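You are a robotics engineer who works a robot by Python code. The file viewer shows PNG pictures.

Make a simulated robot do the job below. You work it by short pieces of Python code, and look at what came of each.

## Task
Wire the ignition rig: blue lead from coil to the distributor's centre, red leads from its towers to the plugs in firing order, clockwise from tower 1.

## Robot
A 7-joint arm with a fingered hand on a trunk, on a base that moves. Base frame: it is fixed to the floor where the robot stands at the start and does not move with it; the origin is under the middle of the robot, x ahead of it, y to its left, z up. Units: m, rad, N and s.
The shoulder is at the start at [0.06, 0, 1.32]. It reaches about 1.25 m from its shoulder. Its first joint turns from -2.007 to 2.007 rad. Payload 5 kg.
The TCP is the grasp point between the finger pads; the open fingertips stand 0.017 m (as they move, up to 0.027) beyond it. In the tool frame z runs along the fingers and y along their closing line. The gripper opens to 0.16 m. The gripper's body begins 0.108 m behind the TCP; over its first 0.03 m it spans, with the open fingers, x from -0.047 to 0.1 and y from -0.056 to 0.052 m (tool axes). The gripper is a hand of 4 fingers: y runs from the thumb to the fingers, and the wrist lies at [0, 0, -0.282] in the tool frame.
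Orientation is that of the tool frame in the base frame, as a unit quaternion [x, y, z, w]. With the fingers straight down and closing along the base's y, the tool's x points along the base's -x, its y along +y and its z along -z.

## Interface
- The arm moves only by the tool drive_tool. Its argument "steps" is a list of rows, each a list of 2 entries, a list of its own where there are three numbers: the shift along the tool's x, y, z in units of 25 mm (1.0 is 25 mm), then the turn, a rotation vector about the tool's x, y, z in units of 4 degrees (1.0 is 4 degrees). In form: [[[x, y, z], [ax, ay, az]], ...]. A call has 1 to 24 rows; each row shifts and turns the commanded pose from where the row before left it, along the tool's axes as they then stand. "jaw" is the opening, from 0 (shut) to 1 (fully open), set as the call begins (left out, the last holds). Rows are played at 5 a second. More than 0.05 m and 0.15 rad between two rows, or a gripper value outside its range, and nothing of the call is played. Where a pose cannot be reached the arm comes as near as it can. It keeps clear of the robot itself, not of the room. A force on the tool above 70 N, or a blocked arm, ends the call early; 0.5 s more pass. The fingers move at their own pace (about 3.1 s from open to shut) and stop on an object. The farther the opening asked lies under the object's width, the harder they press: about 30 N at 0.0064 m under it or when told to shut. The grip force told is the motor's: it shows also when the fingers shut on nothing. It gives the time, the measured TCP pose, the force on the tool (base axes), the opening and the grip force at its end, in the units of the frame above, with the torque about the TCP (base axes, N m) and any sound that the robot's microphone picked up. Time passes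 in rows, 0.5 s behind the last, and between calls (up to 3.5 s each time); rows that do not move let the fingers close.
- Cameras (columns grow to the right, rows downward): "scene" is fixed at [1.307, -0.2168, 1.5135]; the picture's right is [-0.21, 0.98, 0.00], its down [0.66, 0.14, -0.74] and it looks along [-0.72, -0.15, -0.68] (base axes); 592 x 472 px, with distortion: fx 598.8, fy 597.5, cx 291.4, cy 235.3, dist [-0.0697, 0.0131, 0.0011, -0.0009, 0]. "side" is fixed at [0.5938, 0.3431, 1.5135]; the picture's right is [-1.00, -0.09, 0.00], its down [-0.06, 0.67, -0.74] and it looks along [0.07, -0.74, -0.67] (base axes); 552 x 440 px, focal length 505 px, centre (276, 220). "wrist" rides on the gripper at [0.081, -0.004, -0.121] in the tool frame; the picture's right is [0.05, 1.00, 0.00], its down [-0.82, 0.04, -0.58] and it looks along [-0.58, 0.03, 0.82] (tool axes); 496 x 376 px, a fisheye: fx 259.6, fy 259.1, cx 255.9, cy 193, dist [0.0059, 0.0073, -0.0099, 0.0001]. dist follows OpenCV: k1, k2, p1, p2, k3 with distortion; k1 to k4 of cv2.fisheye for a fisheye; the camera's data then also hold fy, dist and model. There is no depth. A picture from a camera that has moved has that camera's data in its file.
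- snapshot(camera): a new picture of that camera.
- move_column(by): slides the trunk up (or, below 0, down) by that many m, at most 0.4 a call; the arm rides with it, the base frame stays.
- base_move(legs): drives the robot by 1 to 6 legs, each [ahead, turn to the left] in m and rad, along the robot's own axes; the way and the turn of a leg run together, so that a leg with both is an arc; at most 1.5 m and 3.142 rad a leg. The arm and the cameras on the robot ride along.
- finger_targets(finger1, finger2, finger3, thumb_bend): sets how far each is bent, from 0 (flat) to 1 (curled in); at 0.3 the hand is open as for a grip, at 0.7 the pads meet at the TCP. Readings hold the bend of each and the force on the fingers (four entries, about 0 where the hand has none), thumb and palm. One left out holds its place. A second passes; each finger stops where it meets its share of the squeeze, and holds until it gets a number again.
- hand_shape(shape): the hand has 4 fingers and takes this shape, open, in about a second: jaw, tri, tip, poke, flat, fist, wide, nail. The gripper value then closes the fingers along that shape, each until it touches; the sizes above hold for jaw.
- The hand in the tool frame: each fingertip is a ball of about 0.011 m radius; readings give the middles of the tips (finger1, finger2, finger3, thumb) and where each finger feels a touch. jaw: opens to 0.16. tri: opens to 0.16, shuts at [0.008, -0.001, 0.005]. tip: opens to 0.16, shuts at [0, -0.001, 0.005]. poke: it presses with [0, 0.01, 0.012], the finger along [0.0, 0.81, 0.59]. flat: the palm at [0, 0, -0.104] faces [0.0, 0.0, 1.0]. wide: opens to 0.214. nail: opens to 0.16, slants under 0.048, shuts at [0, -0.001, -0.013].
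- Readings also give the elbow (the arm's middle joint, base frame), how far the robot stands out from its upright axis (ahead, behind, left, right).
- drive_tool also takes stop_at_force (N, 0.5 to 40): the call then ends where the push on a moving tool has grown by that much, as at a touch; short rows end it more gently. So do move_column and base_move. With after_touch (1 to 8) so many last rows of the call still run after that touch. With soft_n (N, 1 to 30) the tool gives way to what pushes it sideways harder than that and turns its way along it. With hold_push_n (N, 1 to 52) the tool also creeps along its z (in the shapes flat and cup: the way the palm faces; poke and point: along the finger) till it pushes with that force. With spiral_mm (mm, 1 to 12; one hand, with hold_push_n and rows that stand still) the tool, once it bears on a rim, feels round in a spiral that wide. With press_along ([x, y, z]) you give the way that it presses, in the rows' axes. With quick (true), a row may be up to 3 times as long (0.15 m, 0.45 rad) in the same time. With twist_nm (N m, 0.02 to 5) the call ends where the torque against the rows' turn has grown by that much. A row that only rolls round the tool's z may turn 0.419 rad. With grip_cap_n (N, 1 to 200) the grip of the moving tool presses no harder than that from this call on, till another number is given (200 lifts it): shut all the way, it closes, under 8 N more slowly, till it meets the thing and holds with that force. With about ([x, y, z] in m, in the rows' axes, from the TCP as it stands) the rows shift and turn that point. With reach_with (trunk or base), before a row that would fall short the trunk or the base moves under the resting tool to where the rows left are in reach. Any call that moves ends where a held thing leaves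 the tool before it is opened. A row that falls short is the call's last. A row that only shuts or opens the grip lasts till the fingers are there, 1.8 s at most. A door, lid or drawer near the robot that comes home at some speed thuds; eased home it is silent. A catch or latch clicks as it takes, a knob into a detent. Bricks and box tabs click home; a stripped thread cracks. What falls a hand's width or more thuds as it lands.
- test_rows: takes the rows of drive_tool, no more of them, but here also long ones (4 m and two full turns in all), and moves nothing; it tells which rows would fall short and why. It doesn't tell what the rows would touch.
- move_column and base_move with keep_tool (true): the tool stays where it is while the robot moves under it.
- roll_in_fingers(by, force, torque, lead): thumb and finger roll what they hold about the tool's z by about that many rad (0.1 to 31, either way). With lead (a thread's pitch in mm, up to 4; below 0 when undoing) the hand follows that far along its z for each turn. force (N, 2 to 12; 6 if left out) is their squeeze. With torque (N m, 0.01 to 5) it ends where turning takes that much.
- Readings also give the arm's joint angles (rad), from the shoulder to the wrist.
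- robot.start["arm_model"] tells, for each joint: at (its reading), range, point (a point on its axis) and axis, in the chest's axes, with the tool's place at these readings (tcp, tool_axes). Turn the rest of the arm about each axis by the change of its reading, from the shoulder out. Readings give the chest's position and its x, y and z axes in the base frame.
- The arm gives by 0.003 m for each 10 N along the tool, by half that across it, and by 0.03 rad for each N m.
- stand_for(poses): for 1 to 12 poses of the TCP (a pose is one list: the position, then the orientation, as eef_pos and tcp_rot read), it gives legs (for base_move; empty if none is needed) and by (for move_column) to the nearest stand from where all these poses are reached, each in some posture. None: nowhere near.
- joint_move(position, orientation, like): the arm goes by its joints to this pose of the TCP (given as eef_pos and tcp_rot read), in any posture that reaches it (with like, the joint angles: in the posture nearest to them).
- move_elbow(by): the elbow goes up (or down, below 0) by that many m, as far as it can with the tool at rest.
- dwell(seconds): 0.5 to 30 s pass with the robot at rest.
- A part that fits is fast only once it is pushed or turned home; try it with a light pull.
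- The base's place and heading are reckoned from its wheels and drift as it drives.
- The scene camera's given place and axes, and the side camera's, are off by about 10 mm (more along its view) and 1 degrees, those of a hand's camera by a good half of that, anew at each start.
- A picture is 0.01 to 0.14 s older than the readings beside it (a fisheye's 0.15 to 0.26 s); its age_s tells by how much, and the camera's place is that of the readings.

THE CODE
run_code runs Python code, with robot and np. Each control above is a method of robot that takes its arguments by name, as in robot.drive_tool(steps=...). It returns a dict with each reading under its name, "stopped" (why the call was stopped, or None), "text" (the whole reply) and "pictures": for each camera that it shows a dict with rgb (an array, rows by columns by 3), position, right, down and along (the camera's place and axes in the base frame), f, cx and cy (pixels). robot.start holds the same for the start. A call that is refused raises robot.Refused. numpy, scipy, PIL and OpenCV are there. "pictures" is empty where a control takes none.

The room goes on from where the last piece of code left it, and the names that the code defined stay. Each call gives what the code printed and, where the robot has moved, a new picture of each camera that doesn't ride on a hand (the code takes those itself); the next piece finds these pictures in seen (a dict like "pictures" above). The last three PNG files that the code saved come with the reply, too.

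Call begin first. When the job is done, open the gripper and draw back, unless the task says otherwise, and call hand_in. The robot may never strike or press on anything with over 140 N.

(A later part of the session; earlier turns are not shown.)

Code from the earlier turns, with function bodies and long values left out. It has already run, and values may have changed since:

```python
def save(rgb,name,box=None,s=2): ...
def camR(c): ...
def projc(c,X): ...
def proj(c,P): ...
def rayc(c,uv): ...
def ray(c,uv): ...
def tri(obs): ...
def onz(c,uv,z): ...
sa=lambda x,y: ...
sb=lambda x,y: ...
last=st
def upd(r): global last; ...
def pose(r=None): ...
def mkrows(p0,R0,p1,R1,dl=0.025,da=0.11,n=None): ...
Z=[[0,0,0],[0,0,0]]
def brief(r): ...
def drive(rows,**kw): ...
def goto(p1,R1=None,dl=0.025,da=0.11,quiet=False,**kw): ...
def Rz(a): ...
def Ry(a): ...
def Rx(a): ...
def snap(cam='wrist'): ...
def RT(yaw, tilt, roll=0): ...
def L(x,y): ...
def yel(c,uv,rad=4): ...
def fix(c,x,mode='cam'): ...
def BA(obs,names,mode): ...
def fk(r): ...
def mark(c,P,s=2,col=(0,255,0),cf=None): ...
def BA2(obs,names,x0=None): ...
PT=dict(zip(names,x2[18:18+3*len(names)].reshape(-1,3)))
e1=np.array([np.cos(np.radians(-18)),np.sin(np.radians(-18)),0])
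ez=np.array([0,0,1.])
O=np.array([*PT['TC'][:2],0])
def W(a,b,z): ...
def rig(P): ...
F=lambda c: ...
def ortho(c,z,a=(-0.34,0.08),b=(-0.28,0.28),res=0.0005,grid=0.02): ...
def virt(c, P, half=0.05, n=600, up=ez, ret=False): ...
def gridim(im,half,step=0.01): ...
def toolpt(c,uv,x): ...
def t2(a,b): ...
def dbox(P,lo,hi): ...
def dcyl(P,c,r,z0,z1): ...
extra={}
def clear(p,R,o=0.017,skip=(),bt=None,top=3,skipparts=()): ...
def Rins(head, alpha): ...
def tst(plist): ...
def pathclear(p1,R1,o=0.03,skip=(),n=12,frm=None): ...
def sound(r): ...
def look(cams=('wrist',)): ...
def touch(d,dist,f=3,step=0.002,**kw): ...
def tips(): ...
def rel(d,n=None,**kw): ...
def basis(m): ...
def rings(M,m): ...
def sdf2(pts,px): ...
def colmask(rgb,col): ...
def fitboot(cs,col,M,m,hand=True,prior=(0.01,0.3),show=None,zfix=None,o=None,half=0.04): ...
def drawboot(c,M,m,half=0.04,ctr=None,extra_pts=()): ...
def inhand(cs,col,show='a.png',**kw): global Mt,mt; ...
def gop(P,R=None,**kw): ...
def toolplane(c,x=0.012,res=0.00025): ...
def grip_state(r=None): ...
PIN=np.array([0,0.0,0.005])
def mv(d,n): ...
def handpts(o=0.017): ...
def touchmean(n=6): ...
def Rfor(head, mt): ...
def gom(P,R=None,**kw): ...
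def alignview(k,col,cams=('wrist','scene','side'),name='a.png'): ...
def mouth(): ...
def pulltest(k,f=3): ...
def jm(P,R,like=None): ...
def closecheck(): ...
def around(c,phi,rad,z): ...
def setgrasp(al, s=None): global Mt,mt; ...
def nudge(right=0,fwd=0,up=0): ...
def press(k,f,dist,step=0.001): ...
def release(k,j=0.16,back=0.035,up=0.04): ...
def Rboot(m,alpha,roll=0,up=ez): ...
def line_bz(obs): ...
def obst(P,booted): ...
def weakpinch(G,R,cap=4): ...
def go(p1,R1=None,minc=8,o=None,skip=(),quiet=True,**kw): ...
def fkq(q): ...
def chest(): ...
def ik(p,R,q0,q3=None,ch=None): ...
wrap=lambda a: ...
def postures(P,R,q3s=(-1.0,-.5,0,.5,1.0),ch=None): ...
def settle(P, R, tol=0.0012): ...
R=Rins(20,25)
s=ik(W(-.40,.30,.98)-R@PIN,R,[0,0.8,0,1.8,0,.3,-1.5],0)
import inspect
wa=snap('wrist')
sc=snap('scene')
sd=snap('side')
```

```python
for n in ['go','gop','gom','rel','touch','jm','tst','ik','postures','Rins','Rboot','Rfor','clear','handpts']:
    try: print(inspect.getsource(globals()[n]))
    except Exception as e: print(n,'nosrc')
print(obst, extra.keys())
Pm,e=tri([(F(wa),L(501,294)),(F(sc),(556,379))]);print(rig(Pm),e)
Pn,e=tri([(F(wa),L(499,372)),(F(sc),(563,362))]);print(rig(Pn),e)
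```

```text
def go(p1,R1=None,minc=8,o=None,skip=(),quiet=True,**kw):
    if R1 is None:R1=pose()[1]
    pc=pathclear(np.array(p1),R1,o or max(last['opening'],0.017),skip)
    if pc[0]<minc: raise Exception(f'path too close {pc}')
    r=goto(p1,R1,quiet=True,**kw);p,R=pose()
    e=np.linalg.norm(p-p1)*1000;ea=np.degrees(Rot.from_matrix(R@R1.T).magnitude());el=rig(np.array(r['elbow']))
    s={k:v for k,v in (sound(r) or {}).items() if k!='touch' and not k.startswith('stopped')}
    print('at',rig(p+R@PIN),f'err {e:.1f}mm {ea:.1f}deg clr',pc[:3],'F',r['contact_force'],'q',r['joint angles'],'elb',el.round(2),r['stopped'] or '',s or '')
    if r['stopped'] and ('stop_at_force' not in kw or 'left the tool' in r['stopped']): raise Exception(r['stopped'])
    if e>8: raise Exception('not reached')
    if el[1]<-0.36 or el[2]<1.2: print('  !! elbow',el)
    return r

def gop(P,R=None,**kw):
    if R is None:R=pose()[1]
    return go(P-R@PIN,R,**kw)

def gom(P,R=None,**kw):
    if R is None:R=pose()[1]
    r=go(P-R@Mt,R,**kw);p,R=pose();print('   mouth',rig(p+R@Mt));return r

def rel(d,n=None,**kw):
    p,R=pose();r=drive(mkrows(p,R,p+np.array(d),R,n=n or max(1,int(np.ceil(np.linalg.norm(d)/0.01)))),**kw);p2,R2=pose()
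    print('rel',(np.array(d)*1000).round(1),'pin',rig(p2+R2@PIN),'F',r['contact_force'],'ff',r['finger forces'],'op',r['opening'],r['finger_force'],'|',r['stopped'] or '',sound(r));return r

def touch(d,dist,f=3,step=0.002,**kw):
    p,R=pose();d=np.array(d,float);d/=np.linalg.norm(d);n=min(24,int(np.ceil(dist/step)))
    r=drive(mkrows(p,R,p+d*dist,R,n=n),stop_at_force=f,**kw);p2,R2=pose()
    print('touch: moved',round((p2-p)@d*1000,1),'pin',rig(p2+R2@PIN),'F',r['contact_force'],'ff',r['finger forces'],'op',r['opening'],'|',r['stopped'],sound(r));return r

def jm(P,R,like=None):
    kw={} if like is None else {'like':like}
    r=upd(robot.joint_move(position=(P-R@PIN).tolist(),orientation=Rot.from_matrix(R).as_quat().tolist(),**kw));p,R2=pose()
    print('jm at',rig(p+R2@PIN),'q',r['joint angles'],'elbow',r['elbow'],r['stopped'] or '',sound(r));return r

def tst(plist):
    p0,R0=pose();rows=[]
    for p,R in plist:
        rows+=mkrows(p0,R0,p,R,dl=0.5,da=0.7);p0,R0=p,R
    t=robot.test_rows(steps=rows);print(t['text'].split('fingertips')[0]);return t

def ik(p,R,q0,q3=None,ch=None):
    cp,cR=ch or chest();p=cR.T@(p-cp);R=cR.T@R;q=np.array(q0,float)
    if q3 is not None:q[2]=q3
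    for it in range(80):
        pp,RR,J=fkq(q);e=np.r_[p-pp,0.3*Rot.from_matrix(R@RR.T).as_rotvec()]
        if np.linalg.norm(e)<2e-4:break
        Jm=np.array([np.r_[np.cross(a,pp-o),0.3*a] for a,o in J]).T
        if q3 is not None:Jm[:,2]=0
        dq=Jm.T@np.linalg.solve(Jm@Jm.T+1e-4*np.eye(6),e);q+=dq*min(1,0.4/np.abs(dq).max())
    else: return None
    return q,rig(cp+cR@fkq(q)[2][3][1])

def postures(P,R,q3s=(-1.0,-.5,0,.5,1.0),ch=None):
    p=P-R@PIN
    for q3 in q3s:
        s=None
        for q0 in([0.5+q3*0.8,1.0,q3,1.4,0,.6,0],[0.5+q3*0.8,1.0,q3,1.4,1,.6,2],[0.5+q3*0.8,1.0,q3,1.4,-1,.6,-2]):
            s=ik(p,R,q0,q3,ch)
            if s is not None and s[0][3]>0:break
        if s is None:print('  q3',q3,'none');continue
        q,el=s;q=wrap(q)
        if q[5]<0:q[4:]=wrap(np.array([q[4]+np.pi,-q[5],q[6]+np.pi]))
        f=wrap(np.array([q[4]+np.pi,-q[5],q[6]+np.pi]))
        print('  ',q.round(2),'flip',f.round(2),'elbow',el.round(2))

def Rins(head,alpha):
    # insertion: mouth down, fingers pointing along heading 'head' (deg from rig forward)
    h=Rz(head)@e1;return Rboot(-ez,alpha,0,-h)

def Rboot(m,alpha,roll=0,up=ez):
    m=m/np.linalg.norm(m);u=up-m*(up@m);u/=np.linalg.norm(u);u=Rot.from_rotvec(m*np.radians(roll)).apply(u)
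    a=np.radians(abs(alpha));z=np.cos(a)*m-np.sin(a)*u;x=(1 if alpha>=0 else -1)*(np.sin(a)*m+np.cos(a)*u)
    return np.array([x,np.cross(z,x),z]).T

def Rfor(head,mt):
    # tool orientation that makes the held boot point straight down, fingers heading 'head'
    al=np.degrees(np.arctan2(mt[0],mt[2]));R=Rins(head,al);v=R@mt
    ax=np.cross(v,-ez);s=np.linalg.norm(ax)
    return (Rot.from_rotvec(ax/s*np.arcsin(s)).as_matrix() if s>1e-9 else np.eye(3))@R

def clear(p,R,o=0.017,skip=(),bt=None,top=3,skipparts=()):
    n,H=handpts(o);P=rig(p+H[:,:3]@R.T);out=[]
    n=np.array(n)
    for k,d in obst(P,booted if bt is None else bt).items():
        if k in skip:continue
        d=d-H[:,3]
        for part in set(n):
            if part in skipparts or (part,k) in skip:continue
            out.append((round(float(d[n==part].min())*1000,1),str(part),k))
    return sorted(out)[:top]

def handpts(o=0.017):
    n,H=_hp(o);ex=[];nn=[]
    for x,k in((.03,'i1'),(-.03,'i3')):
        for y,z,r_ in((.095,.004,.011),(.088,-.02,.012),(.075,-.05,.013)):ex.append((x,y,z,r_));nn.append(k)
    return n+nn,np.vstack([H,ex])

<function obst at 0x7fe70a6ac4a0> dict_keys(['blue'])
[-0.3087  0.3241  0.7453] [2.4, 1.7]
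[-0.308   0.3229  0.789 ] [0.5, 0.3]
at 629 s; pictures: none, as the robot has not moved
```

```python
for al in (10,20,30,40,50):
    row=[]
    for h in (-15,0,15,30,45,60):
        R=Rins(h,al);G=PT['T1']+(0.019-0.013)*ez
        row.append((h,clear(G-R@PIN,R,0.017,skip=('T1',))[0],clear(G-R@PIN,R,0.027,skip=('T1',))[0][0]))
    print(al,row)
G=W(-.308,.323,.768)
for h in (60,75,90):
  for al in (20,30):
    R=Rins(h,al);print(h,al,clear(G-R@PIN,R,0.04));print(ik(G-R@PIN,R,last['joint angles'],0))
print([ (j['range']) for j in robot.start['arm_model']['joints']] if 'joints' in robot.start['arm_model'] else robot.start['arm_model'])
```

```text
10 [(-15, (-4.8, 'palm', 'blue'), -4.8), (0, (-11.4, 'i3', 'coil'), -11.4), (15, (8.2, 'palm', 'blue'), 8.2), (30, (8.1, 'palm', 'blue'), 8.1), (45, (4.8, 'ttip', 'TC'), 4.3), (60, (-2.1, 't', 'TC'), -2.6)]
20 [(-15, (-3.0, 'i3', 'coil'), -3.0), (0, (-9.0, 'i3', 'coil'), -9.0), (15, (15.5, 'ttip', 'TC'), 16.1), (30, (10.3, 'ttip', 'TC'), 11.1), (45, (4.9, 'ttip', 'TC'), 4.5), (60, (-0.2, 't', 'TC'), -2.1)]
30 [(-15, (-7.3, 'i3', 'blue'), -7.3), (0, (-5.8, 'i3', 'coil'), -5.8), (15, (15.7, 'ttip', 'TC'), 15.7), (30, (9.5, 'nail', 'TC'), 11.2), (45, (3.6, 'nail', 'TC'), 3.5), (60, (0.0, 'ttip', 'TC'), -3.1)]
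40 [(-15, (-10.5, 'i3', 'blue'), -10.5), (0, (-1.8, 'i3', 'coil'), -1.8), (15, (15.3, 'nail', 'TC'), 16.1), (30, (8.5, 'nail', 'TC'), 10.3), (45, (2.6, 'nail', 'TC'), 2.4), (60, (-0.0, 'nail', 'TC'), -4.0)]
50 [(-15, (-14.8, 'i3', 'blue'), -14.8), (0, (2.7, 'i3', 'coil'), 2.7), (15, (14.7, 'nail', 'TC'), 16.2), (30, (7.8, 'nail', 'TC'), 9.7), (45, (1.9, 'nail', 'TC'), 1.7), (60, (-0.3, 'nail', 'TC'), -4.5)]
60 20 [(7.0, 't', 'table'), (34.2, 'ttip', 'table'), (43.0, 'nail', 'table')]
(array([-0.0145,  1.155 ,  0.    ,  1.8105, -1.1946, -0.2446, -1.0745]), array([-0.4738,  0.1983,  1.4836]))
60 30 [(-0.4, 't', 'table'), (24.9, 'cam', 'table'), (34.1, 'ttip', 'table')]
(array([ 0.0385,  1.1812,  0.    ,  1.8671, -0.901 , -0.4611, -1.4241]), array([-0.4624,  0.1754,  1.4712]))
75 20 [(17.9, 't', 'table'), (40.8, 'i1', 'table'), (41.1, 'cam', 'table')]
(array([ 0.013 ,  1.1661,  0.    ,  1.7593, -1.6511, -0.2945, -0.8955]), array([-0.4681,  0.1864,  1.4784]))
75 30 [(8.7, 't', 'table'), (18.1, 'cam', 'table'), (30.8, 'i1', 'table')]
(array([ 0.0776,  1.1941,  0.    ,  1.7923, -1.342 , -0.4679, -1.265 ]), array([-0.4558,  0.1578,  1.465 ]))
90 20 [(24.9, 'i1', 'table'), (31.5, 't', 'table'), (37.4, 'f', 'table')]
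(array([ 0.0298,  1.1814,  0.    ,  1.696 , -2.0061, -0.3705, -0.8064]), array([-0.4635,  0.1795,  1.4711]))
90 30 [(18.1, 'cam', 'table'), (19.0, 'i1', 'table'), (21.7, 't', 'table')]
(array([ 0.099 ,  1.2138,  0.    ,  1.6998, -1.7564, -0.5202, -1.1104]), array([-0.4509,  0.1484,  1.4555]))
{'at': [1.15803, 0.60371, 0.45239, 1.9888, -0.42638, 0.64176, -1.99893], 'range': [[-1.95477, 1.95477], [-0.31416, 2.70526], [-2.56563, 2.56563], [0.03491, 2.56563], [-2.86234, 2.86234], [-2.00713, 2.00713], [-3.00197, 3.00197]], 'point': [[0.0599, 0.0002, -0.0999], [0.0599, 0.0002, 0.0001], [0.094, -0.0777, 0.1234], [0.2037, -0.2811, 0.389], [0.3053, -0.3471, 0.2945], [0.4761, -0.425, 0.0436], [0.4761, -0.4249, -0.0264]], 'axis': [[0.0, -0.0001, -1.0], [0.916, 0.4012, 0.0], [0.2277, -0.5199, 0.8233], [0.6795, 0.6905, 0.2481], [0.545, -0.2485, -0.8008], [0.4155, 0.9096, 0.0005], [0.0006, 0.0002, -1.0]], 'slides': [False, False, False, False, False, False, False], 'tcp': [0.4763, -0.4249, -0.2382], 'tool_axes': [[-1.0, 0.0003, -0.0006], [0.0003, 1.0, 0.0002], [0.0006, 0.0002, -1.0]]}
at 629 s; pictures: none, as the robot has not moved
```

```python
R=Rins(80,20);G=W(-.308,.323,.768)
gop(W(-.36,.32,.86),pose()[1])
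gop(G+.075*ez,R)
gop(G+.045*ez,R)
wb,=look();
M,m=fitboot([wa,wb],'red',W(-.308,.323,.749),-ez,show='a.png',o=.032);print(rig(M),rig(O+m))
save(wb['rgb'],'b.png')
```

```text
at [-0.3596  0.3211  0.8613] err 1.8mm 0.2deg clr (32.6, 'nail', 'table') F [0.3, 0.2, -0.2] q [-0.26, 0.946, -0.061, 2.115, 0.312, -0.344, -1.522] elb [-0.56  0.28  1.58]  
at [-0.309   0.3208  0.8425] err 2.4mm 0.6deg clr (53.7, 'nail', 'table') F [0.4, -0.5, 0.1] q [0.414, 1.11, 0.494, 1.831, -0.672, 0.175, -2.196] elb [-0.45  0.02  1.51]  
at [-0.3073  0.3241  0.8125] err 1.4mm 0.3deg clr (44.1, 't', 'table') F [0.5, -0.6, -0.5] q [0.403, 1.171, 0.483, 1.791, -0.686, 0.168, -2.197] elb [-0.45  0.02  1.48]  
[-0.3097  0.3218  0.7523] [ 0.0274  0.0234 -0.9994]
at 634 s; pictures: scene, side, a.png, b.png
```

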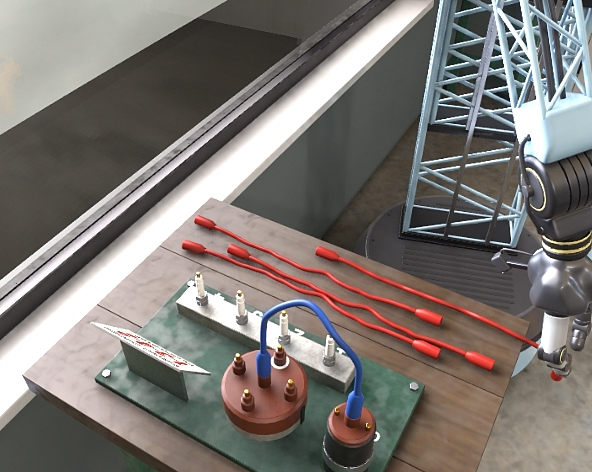

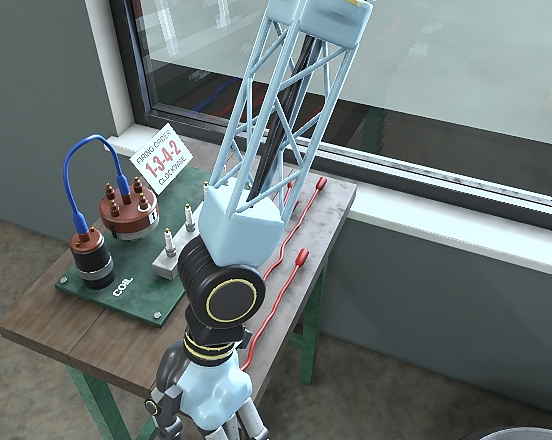

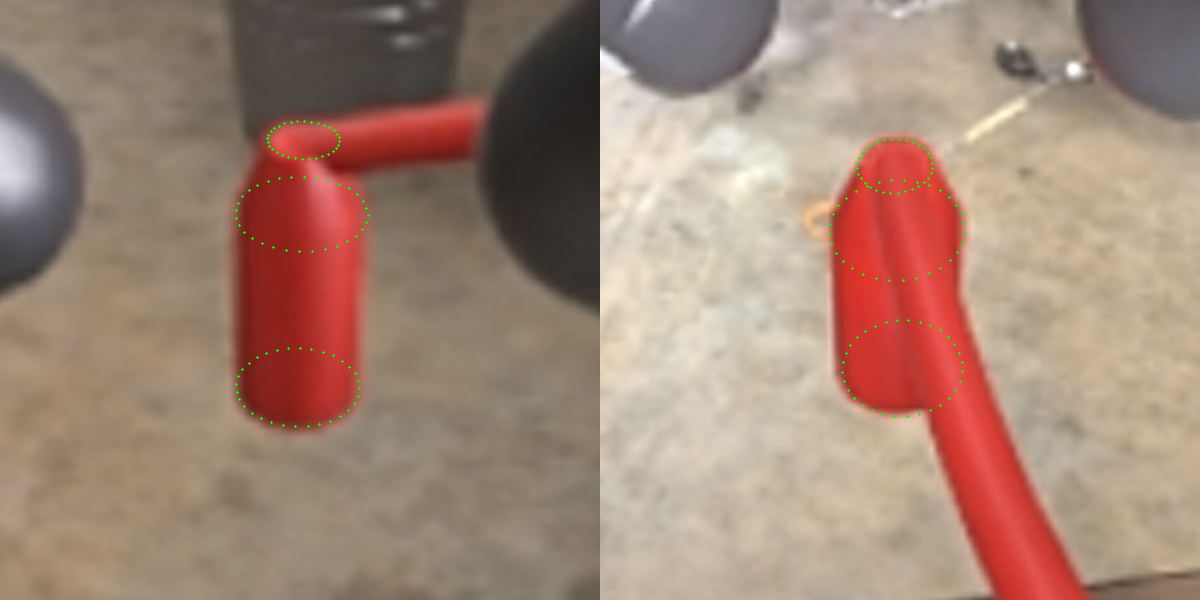

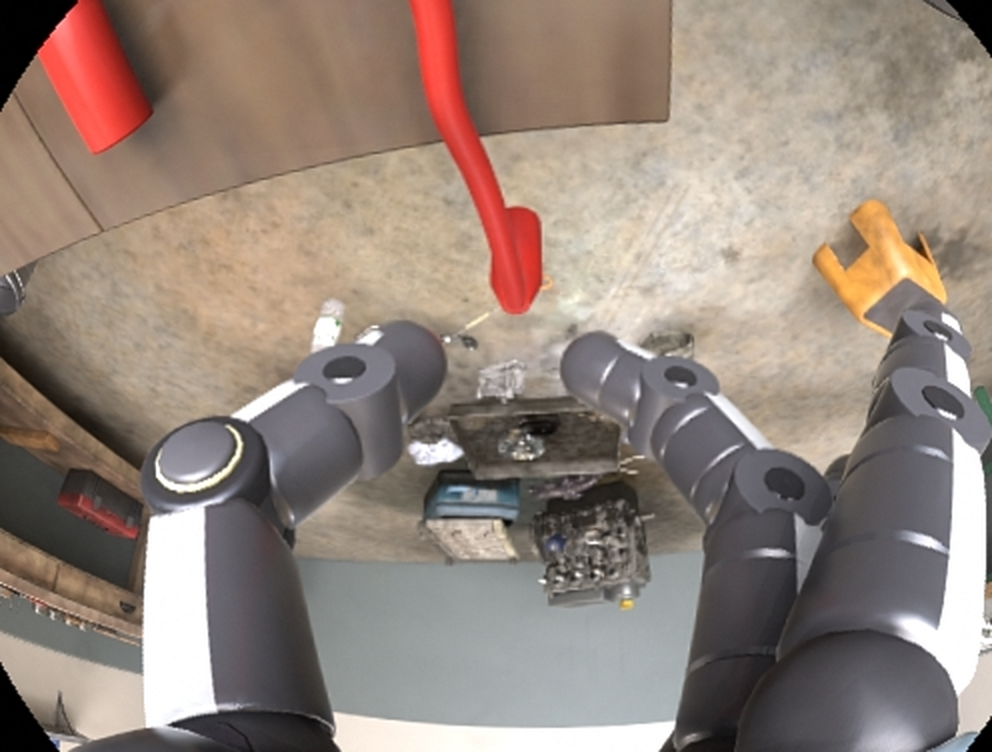

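```python
G=M-0.019*m
gop(G+.02*ez,R,dl=.012)
gop(G,R,dl=.008,stop_at_force=5)
wc=settle(G,R)
M2,m2=fitboot([wa,wb,wc],'red',M,m,show='a.png',o=.032);print(rig(M2),rig(O+m2))
p,Rr=pose();print('boot grip pt in tool',(Rr.T@(M2-.019*m2-p)*1000).round(1))
save(wc['rgb'],'b.png')
```

```text
at [-0.3106  0.321   0.7905] err 1.0mm 0.3deg clr (32.1, 't', 'table') F [-0.4, 0.3, -0.1] q [0.393, 1.201, 0.463, 1.78, -0.696, 0.14, -2.196] elb [-0.44  0.03  1.46]  
at [-0.3111  0.3216  0.7725] err 1.5mm 0.4deg clr (22.5, 't', 'table') F [1.0, -0.2, -0.6] q [0.387, 1.236, 0.454, 1.754, -0.709, 0.134, -2.203] elb [-0.44  0.03  1.45]  
  settle err [ 0.2 -0.3 -1.1]
[-0.3101  0.3217  0.7524] [ 0.0156  0.024  -0.9996]
boot grip pt in tool [ 0.7 -0.9  6. ]
at 636 s; pictures: scene, side, a.png, b.png
```

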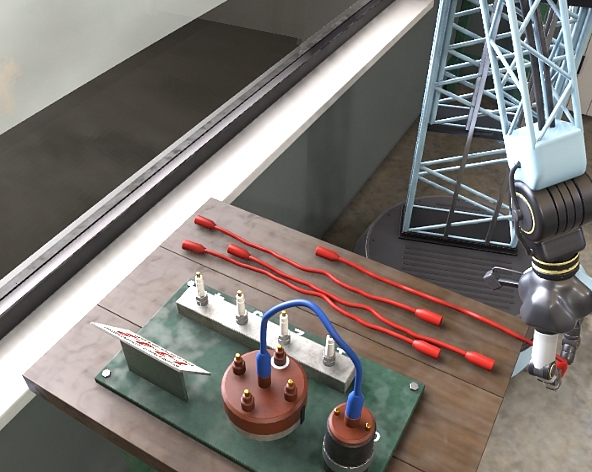

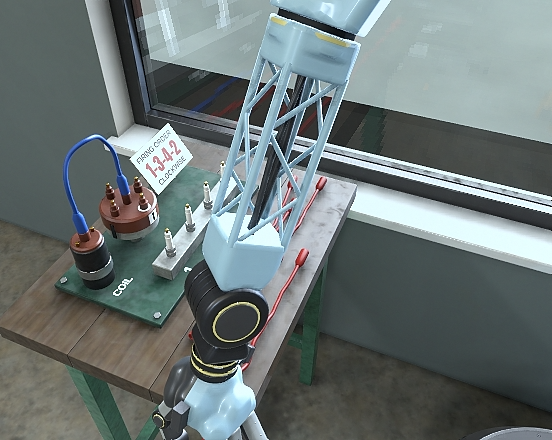

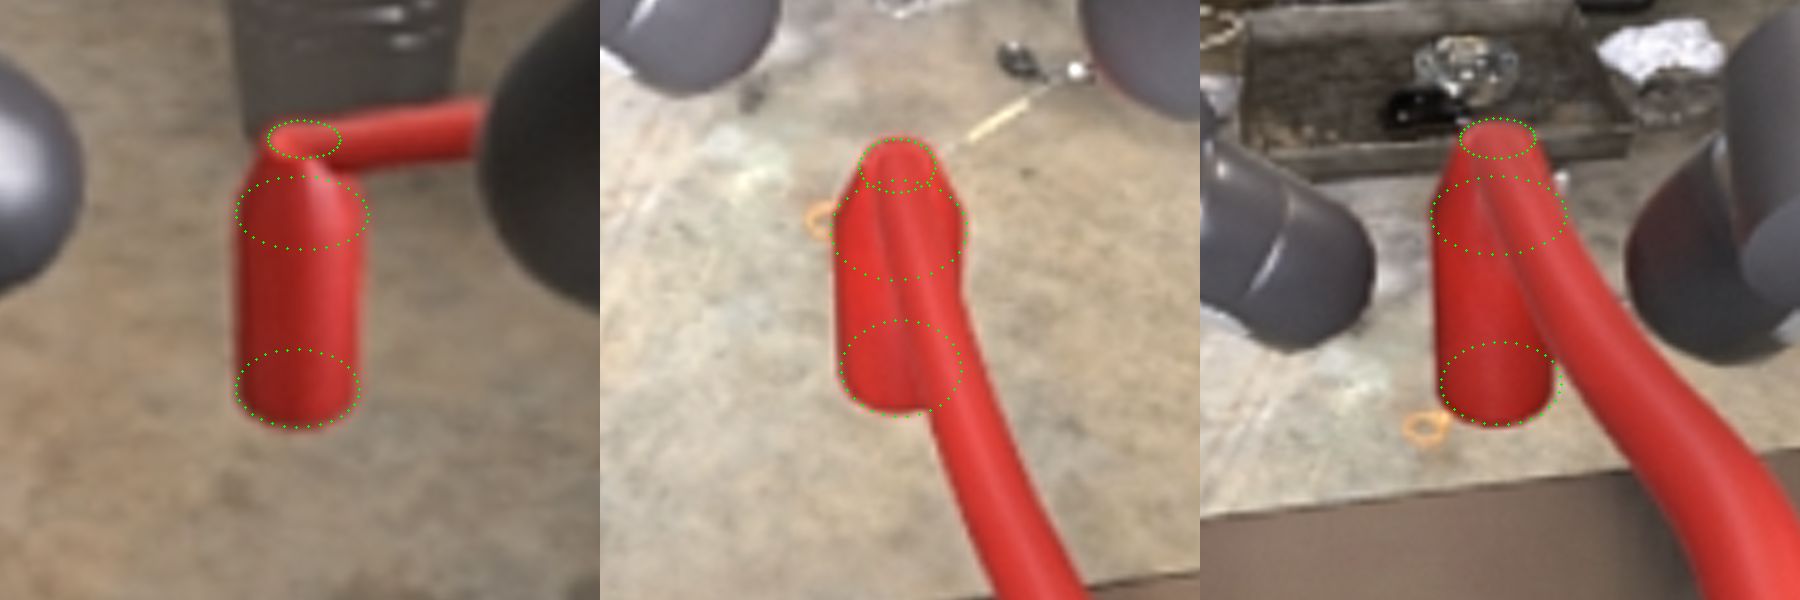

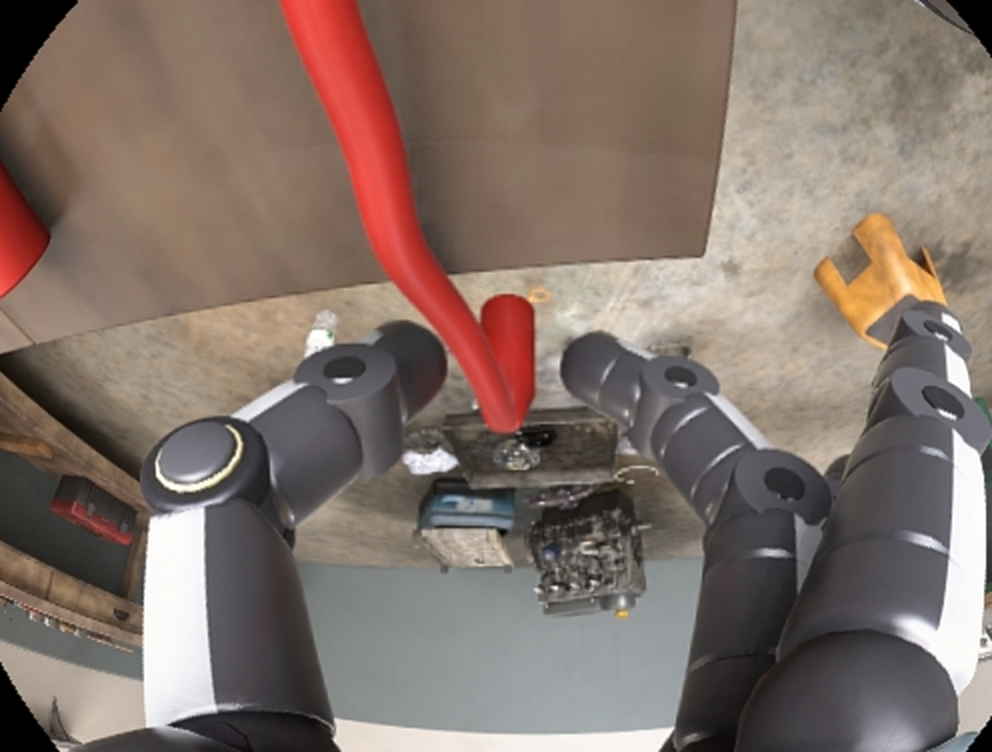

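```python
p,Rr=pose();Mt=Rr.T@(M2-p);mt=Rr.T@m2
off=closecheck()
wd,=look();inhand([wd],'red',prior=(0.002,0.1));save(wd['rgb'],'b.png')
```

```text
t 639.0 op 0.0108 F 6.0 [0.1, 5.8, 0.0, 0.0, 5.7, 0.0] tips [[29.8, 95.4, 3.8], [-0.4, 15.2, 7.6], [-30.0, 96.2, 4.3], [0.4, -19.5, 3.7]] touch [None, [0.1, 6.4, 5.9], None, [0.5, -10.7, 5.3]] 
touch mean [[0.1, 7.1, 5.8], [0.1, -10.0, 5.1]] sd 0.43 op 0.0108 ff [0.0, 5.8, 0.1, 0.0, 5.8, 0.0]
boot offset outward (mm) ~ 0.1
mouth tool [ 7.4399 -3.6926 22.2608] alpha 15.6 skew -4.0 grip at 18.8 off [ 2.3956 -2.3755 -0.8404] | world mouth [-0.3077  0.32    0.7538] dir [ 0.078   0.0633 -0.9949]
at 643 s; pictures: scene, side, a.png, b.png
```

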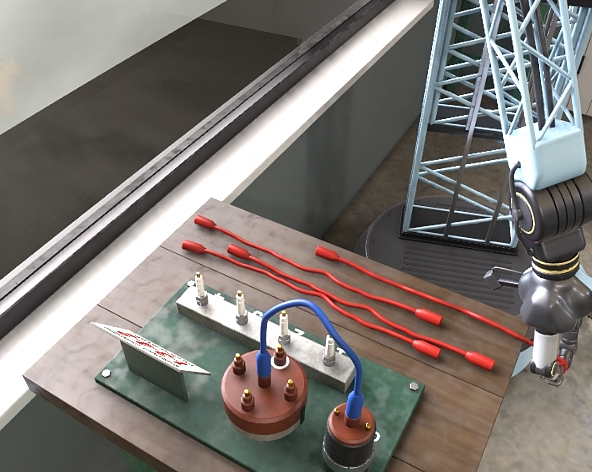

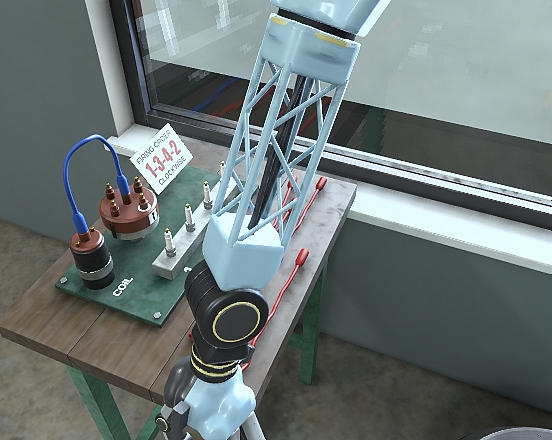

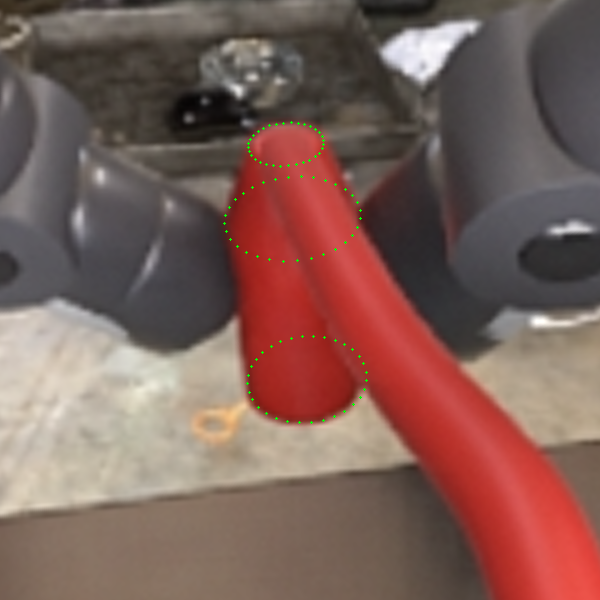

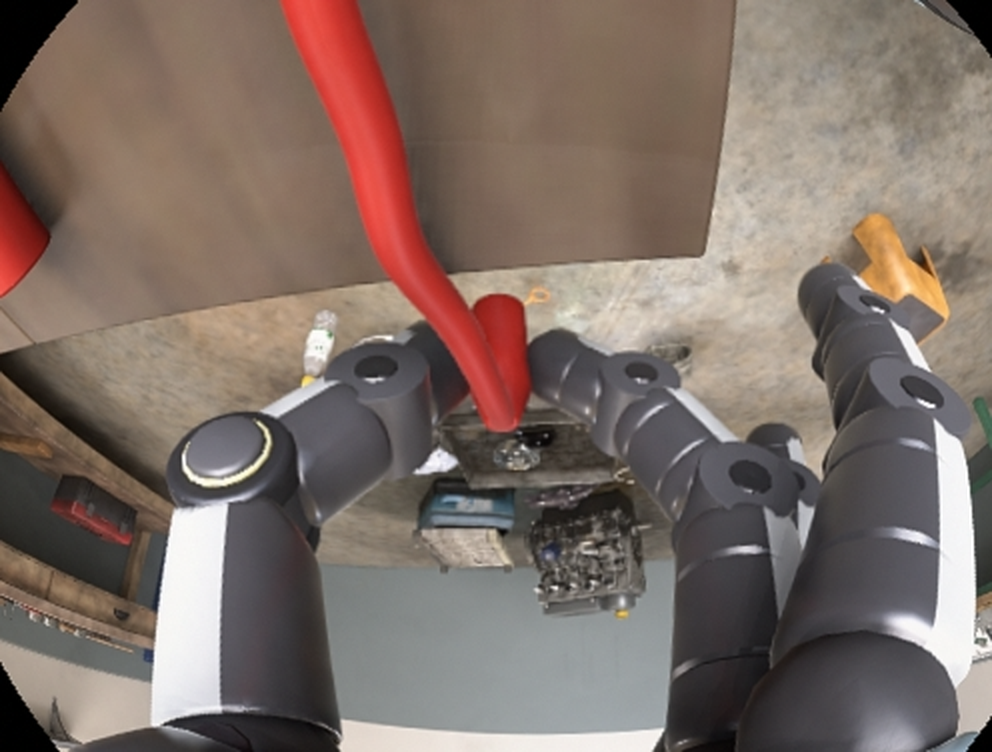

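```python
drive([Z]*3,jaw=0,grip_cap_n=25);drive([Z]*2);grip_state()
setgrasp(18.5,0.0188)
gop(W(-.308,.318,.83),dl=.012)
gop(W(-.29,.29,.92),Rins(80,20),dl=.02)
gop(W(-.20,.24,1.0),Rins(62,20),dl=.02)
grip_state()
w,=look();save(w['rgb'],'a.png')
```

```text
t 643.9 op 0.0118 F 24.7 [0.0, 22.5, 0.1, 0.1, 22.4, 0.0] tips [[29.7, 95.4, 4.7], [-0.1, 14.7, 5.9], [-30.3, 95.0, 4.3], [0.5, -17.4, 2.6]] touch [None, [0.5, 6.7, 4.4], None, [-0.4, -9.5, 3.8]] 
Mt [ 5.9508 -3.6926 22.4851] mt [ 0.3165 -0.0698  0.946 ]
at [-0.3083  0.3174  0.8296] err 0.8mm 0.0deg clr (24.5, 't', 'table') F [-0.3, 0.1, -0.2] q [0.433, 1.143, 0.508, 1.813, -0.702, 0.188, -2.196] elb [-0.45  0.01  1.49]  
at [-0.2884  0.2879  0.9194] err 2.7mm 0.5deg clr (49.1, 'ttip', 'table') F [0.8, 0.4, -0.3] q [0.571, 1.028, 0.639, 1.862, -0.682, 0.316, -2.241] elb [-0.48 -0.04  1.55]  
at [-0.2002  0.2387  1.0007] err 1.5mm 0.3deg clr (105.5, 'i1', 'table') F [-0.8, -1.1, 0.8] q [0.625, 0.941, 0.658, 1.74, -0.548, 0.435, -2.098] elb [-0.51 -0.06  1.58]  
  t 648.6 op 0.0118 F 24.4 [0.1, 22.3, 0.0, 0.1, 22.3, 0.0] tips [[29.7, 95.4, 4.7], [-0.1, 14.7, 5.9], [-30.3, 95.0, 4.3], [0.5, -17.4, 2.6]] touch [None, [0.5, 7.1, 5.0], None, [-0.5, -9.3, 3.3]]
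at 649 s; pictures: scene, side, a.png
```

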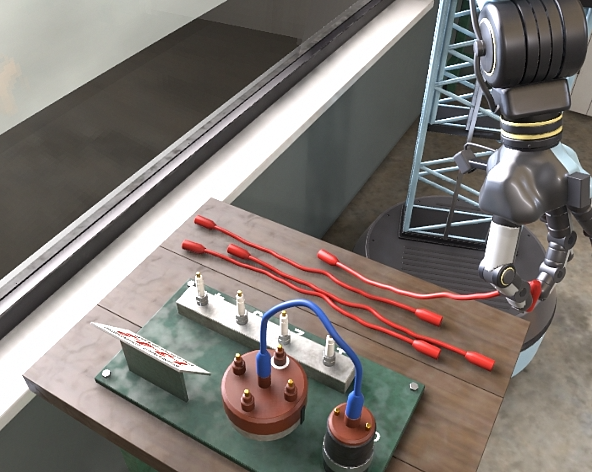

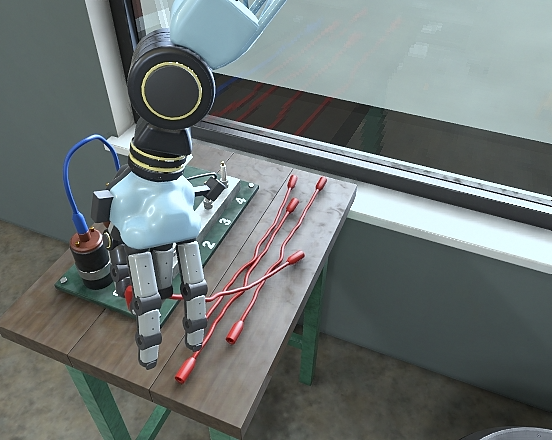

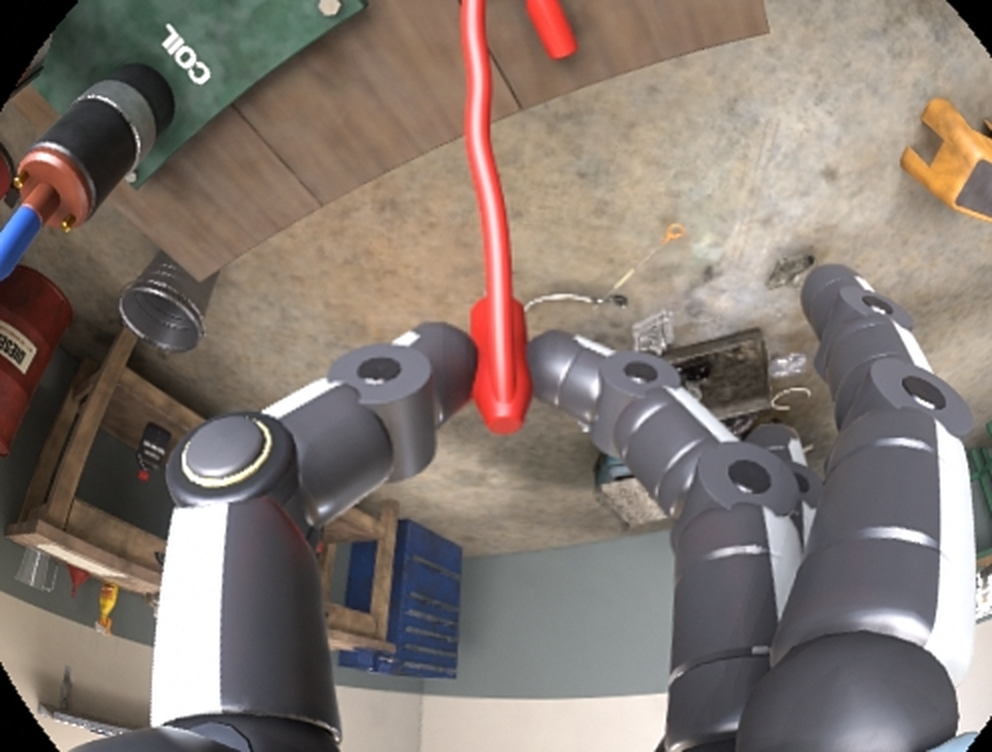

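```python
gop(W(-.14,.15,1.03),Rins(42,20),dl=.02)
gop(W(-.085,.05,1.03),Rins(22,20),dl=.02)
w,s1,s2=look(('wrist','scene','side'))
inhand([w,s1],'red',prior=(0.002,0.08));save(w['rgb'],'b.png')
```

```text
at [-0.1409  0.151   1.0302] err 1.4mm 0.3deg clr (94.6, 't', 'blue') F [0.7, 0.1, -0.4] q [0.642, 0.888, 0.559, 1.669, -0.475, 0.436, -1.909] elb [-0.53 -0.06  1.6 ]  
at [-0.0832  0.0501  1.0306] err 1.9mm 0.4deg clr (59.2, 't', 'blue') F [0.6, 0.7, -0.7] q [0.635, 0.906, 0.424, 1.548, -0.41, 0.447, -1.709] elb [-0.52 -0.07  1.6 ]  
mouth tool [ 5.7826 -2.4075 28.4988] alpha 29.8 skew -4.8 grip at 23.4 off [-5.7859 -0.4464  3.2648] | world mouth [-0.0802  0.049   1.0062] dir [-0.1252 -0.1454 -0.9814]
at 653 s; pictures: scene, side, a.png, b.png
```

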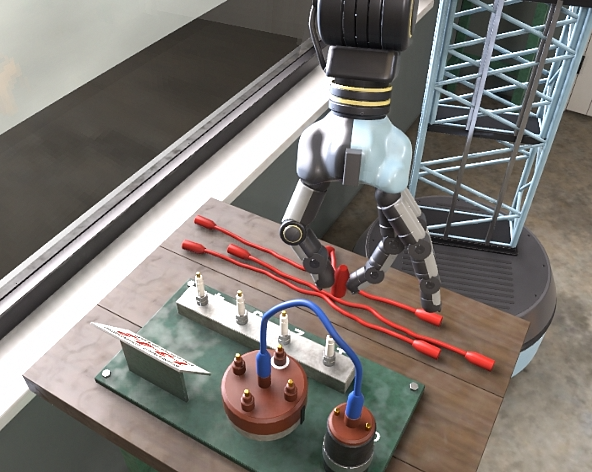

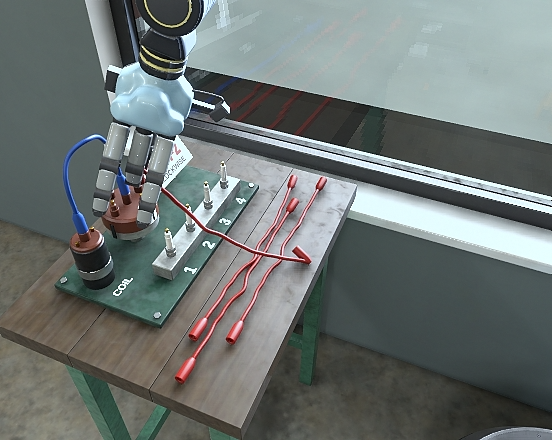

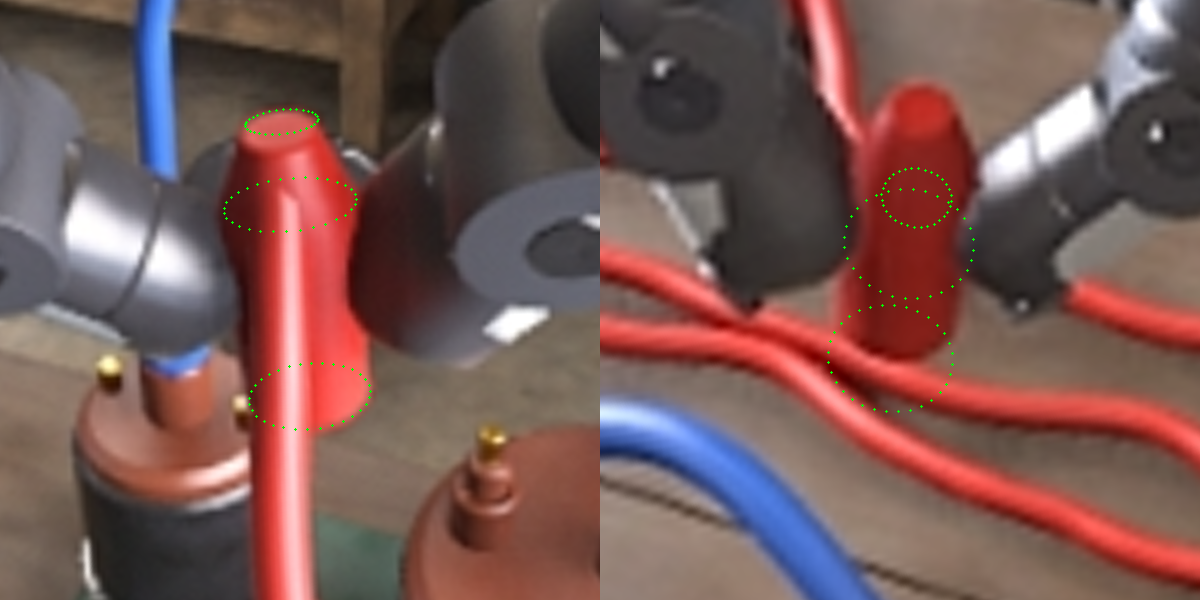

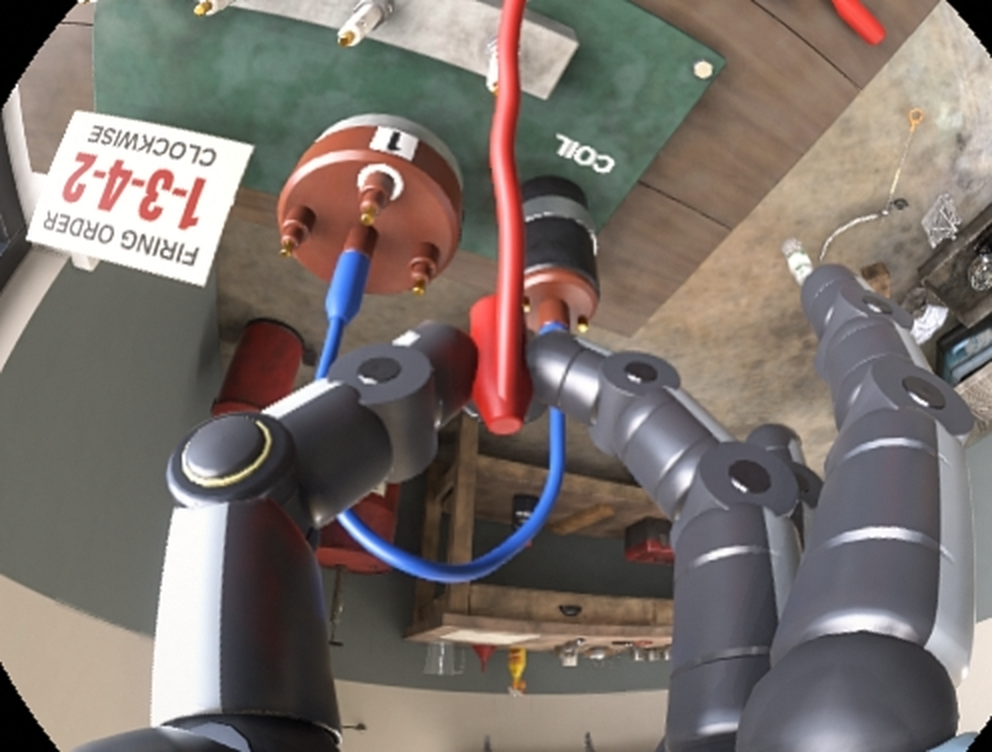

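```python
Mt=np.array([.00595,-.0037,.0225]);mt=np.array([.3165,-.0698,.946])
inhand([w],'red',prior=(0.001,0.05))
save(s2['rgb'],'b.png',box=(230,200,340,300),s=8)
save(s1['rgb'],'c.png',box=(290,220,400,320),s=8)
```

```text
mouth tool [ 7.0662 -2.247  24.806 ] alpha 22.9 skew -4.4 grip at 21.1 off [-1.1279 -0.6316  0.4242] | world mouth [-0.0825  0.0482  1.0093] dir [-0.0181 -0.0951 -0.9953]
at 653 s; pictures: a.png, b.png, c.png
```

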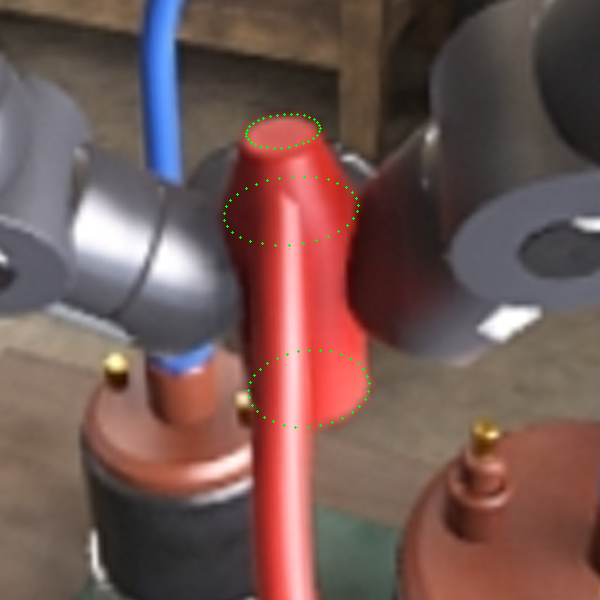

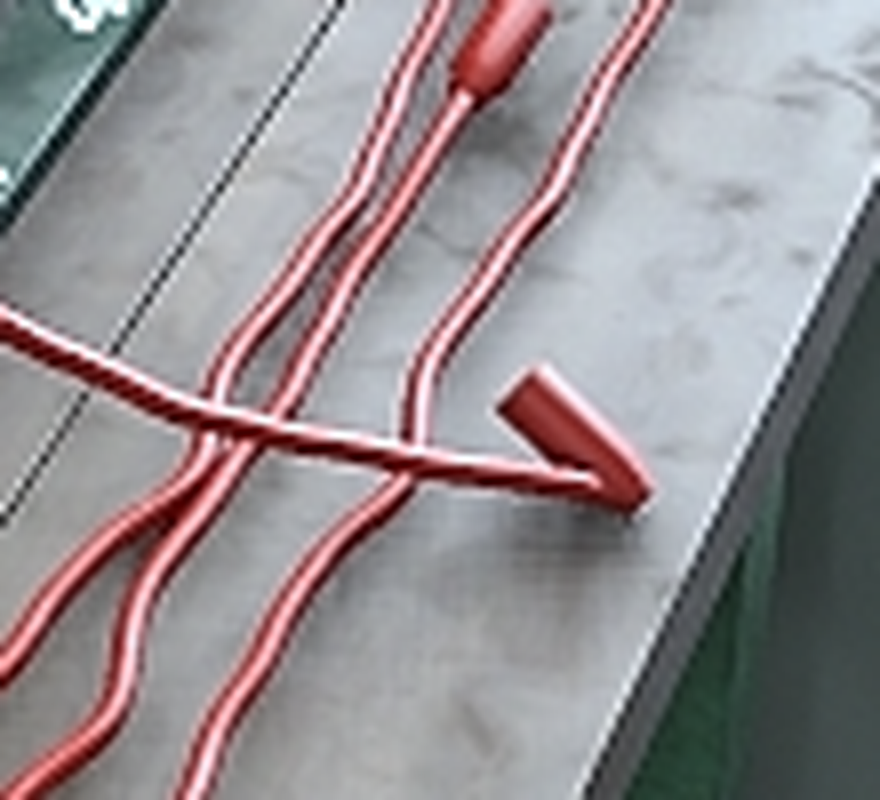

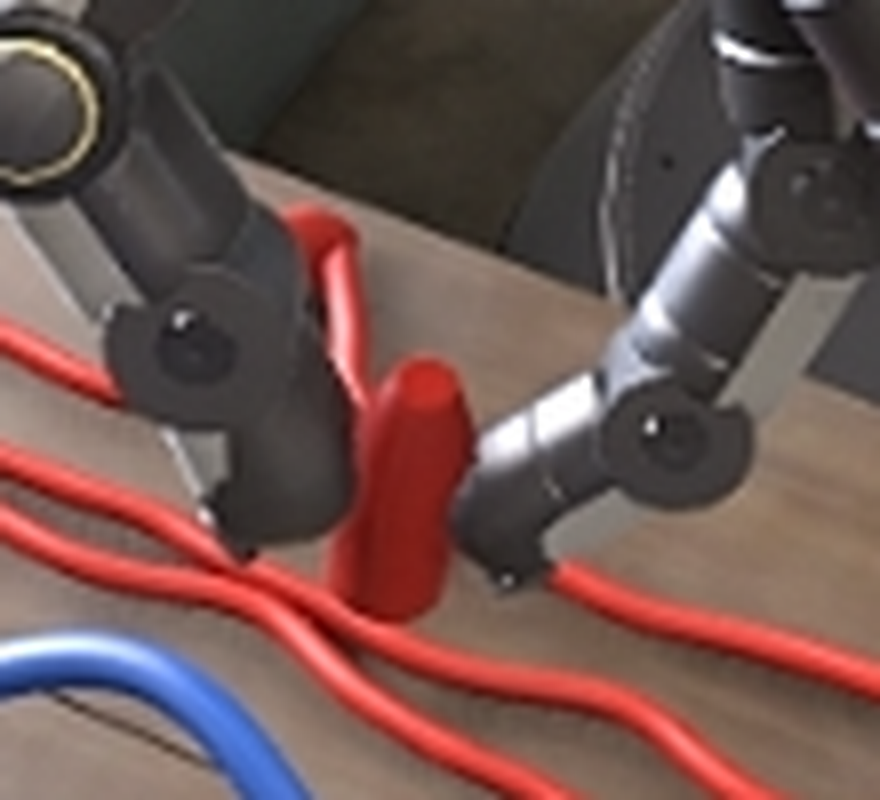

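```python
Mt[1]=-0.0027
setgrasp(20.5,0.0195)
Ri=Rfor(20,mt);k='T1'
gom(PT[k]+.05*ez-.01*e1,Ri,dl=.015)
gom(PT[k]+.028*ez,Ri,dl=.01)
gom(PT[k]+.010*ez,Ri,skip=(k,),dl=.006,stop_at_force=5)
cs=alignview(k,'red')
```

```text
Mt [ 6.8091 -2.7    22.9118] mt [ 0.3492 -0.0763  0.9339]
at [-0.0476  0.0019  0.9963] err 2.0mm 0.5deg clr (25.2, 'ttip', 'blue') F [0.6, 0.2, 0.4] q [0.742, 1.045, 0.504, 1.386, -0.351, 0.518, -1.843] elb [-0.51 -0.12  1.54]  
   mouth [-0.0472  0.0008  0.977 ]
at [-0.0364  0.0006  0.9756] err 0.7mm 0.3deg clr (16.6, 'ttip', 'blue') F [-0.7, 0.3, -0.5] q [0.724, 1.093, 0.494, 1.33, -0.358, 0.531, -1.845] elb [-0.49 -0.12  1.52]  
   mouth [-0.0361 -0.0006  0.9563]
at [-0.0364  0.0017  0.9608] err 3.1mm 0.4deg clr (13.5, 'ttip', 'TC') F [-0.4, 0.1, -0.3] q [0.714, 1.11, 0.478, 1.33, -0.367, 0.504, -1.838] elb [-0.49 -0.12  1.51]  
   mouth [-0.0361  0.0004  0.9415]
at 657 s; pictures: scene, side, a.png
```

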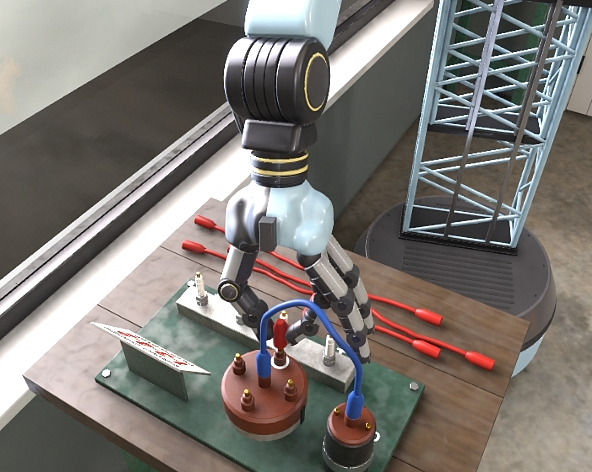

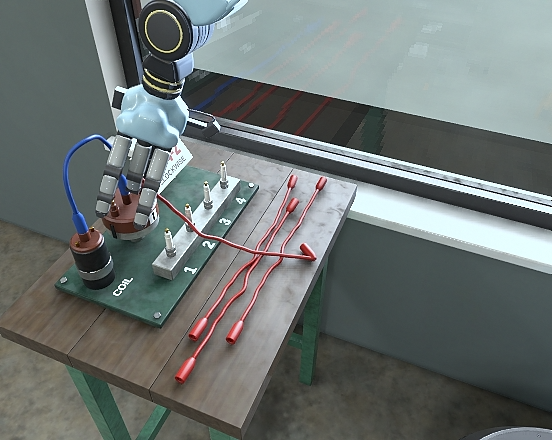

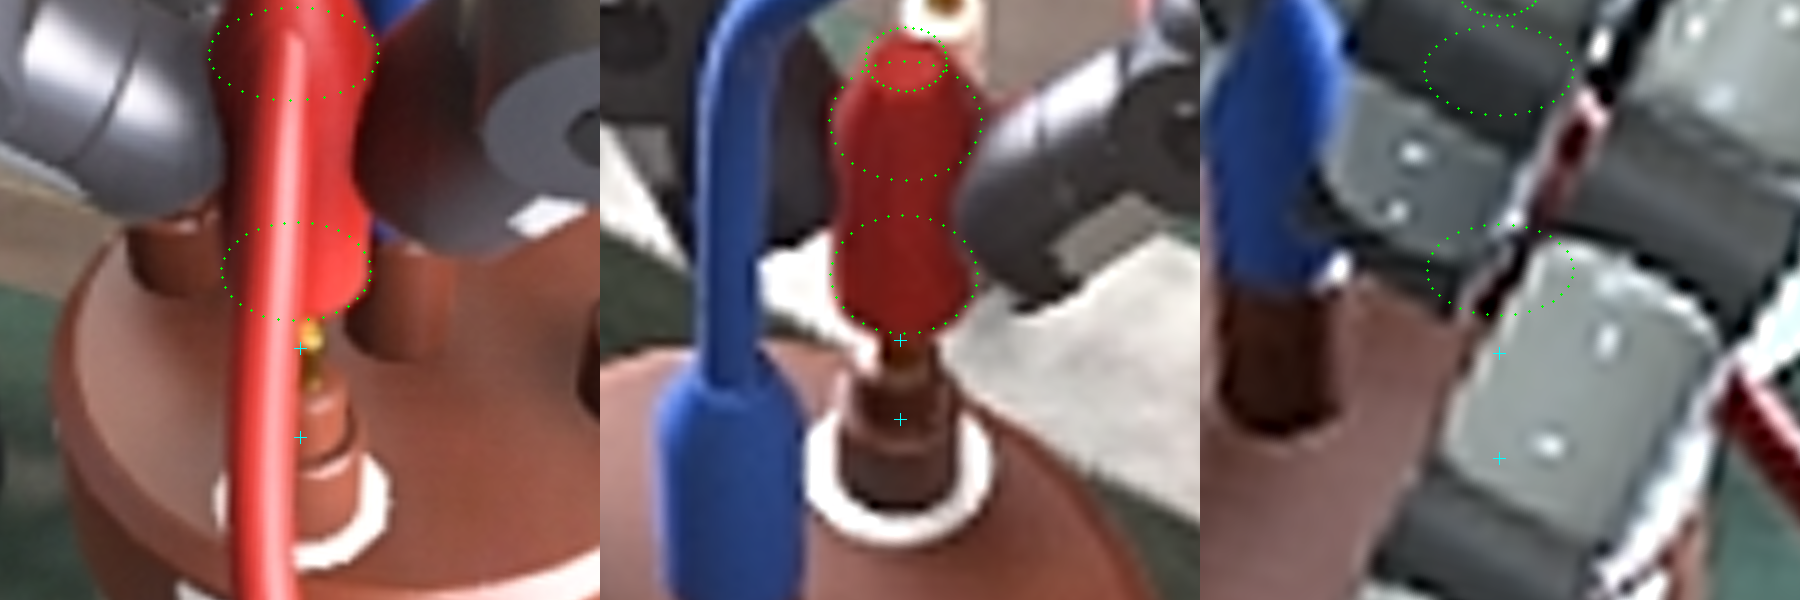

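```python
nudge(right=1.0,up=-5)
cs=alignview(k,'red',name='b.png')
r=press(k,4,.022)
cs=alignview(k,'red')
```

```text
press 4 mouth-PT [-0.2 -0.8 -5.1] F [-3.0, -0.4, 0.2] T [0.0, 0.07, 0.01] ff [0.0, 23.0, 0.0, 0.0, 22.8, 0.0] HEARD None | stopped in row 15: the force on the tool
at 663 s; pictures: scene, side, b.png, a.png
```

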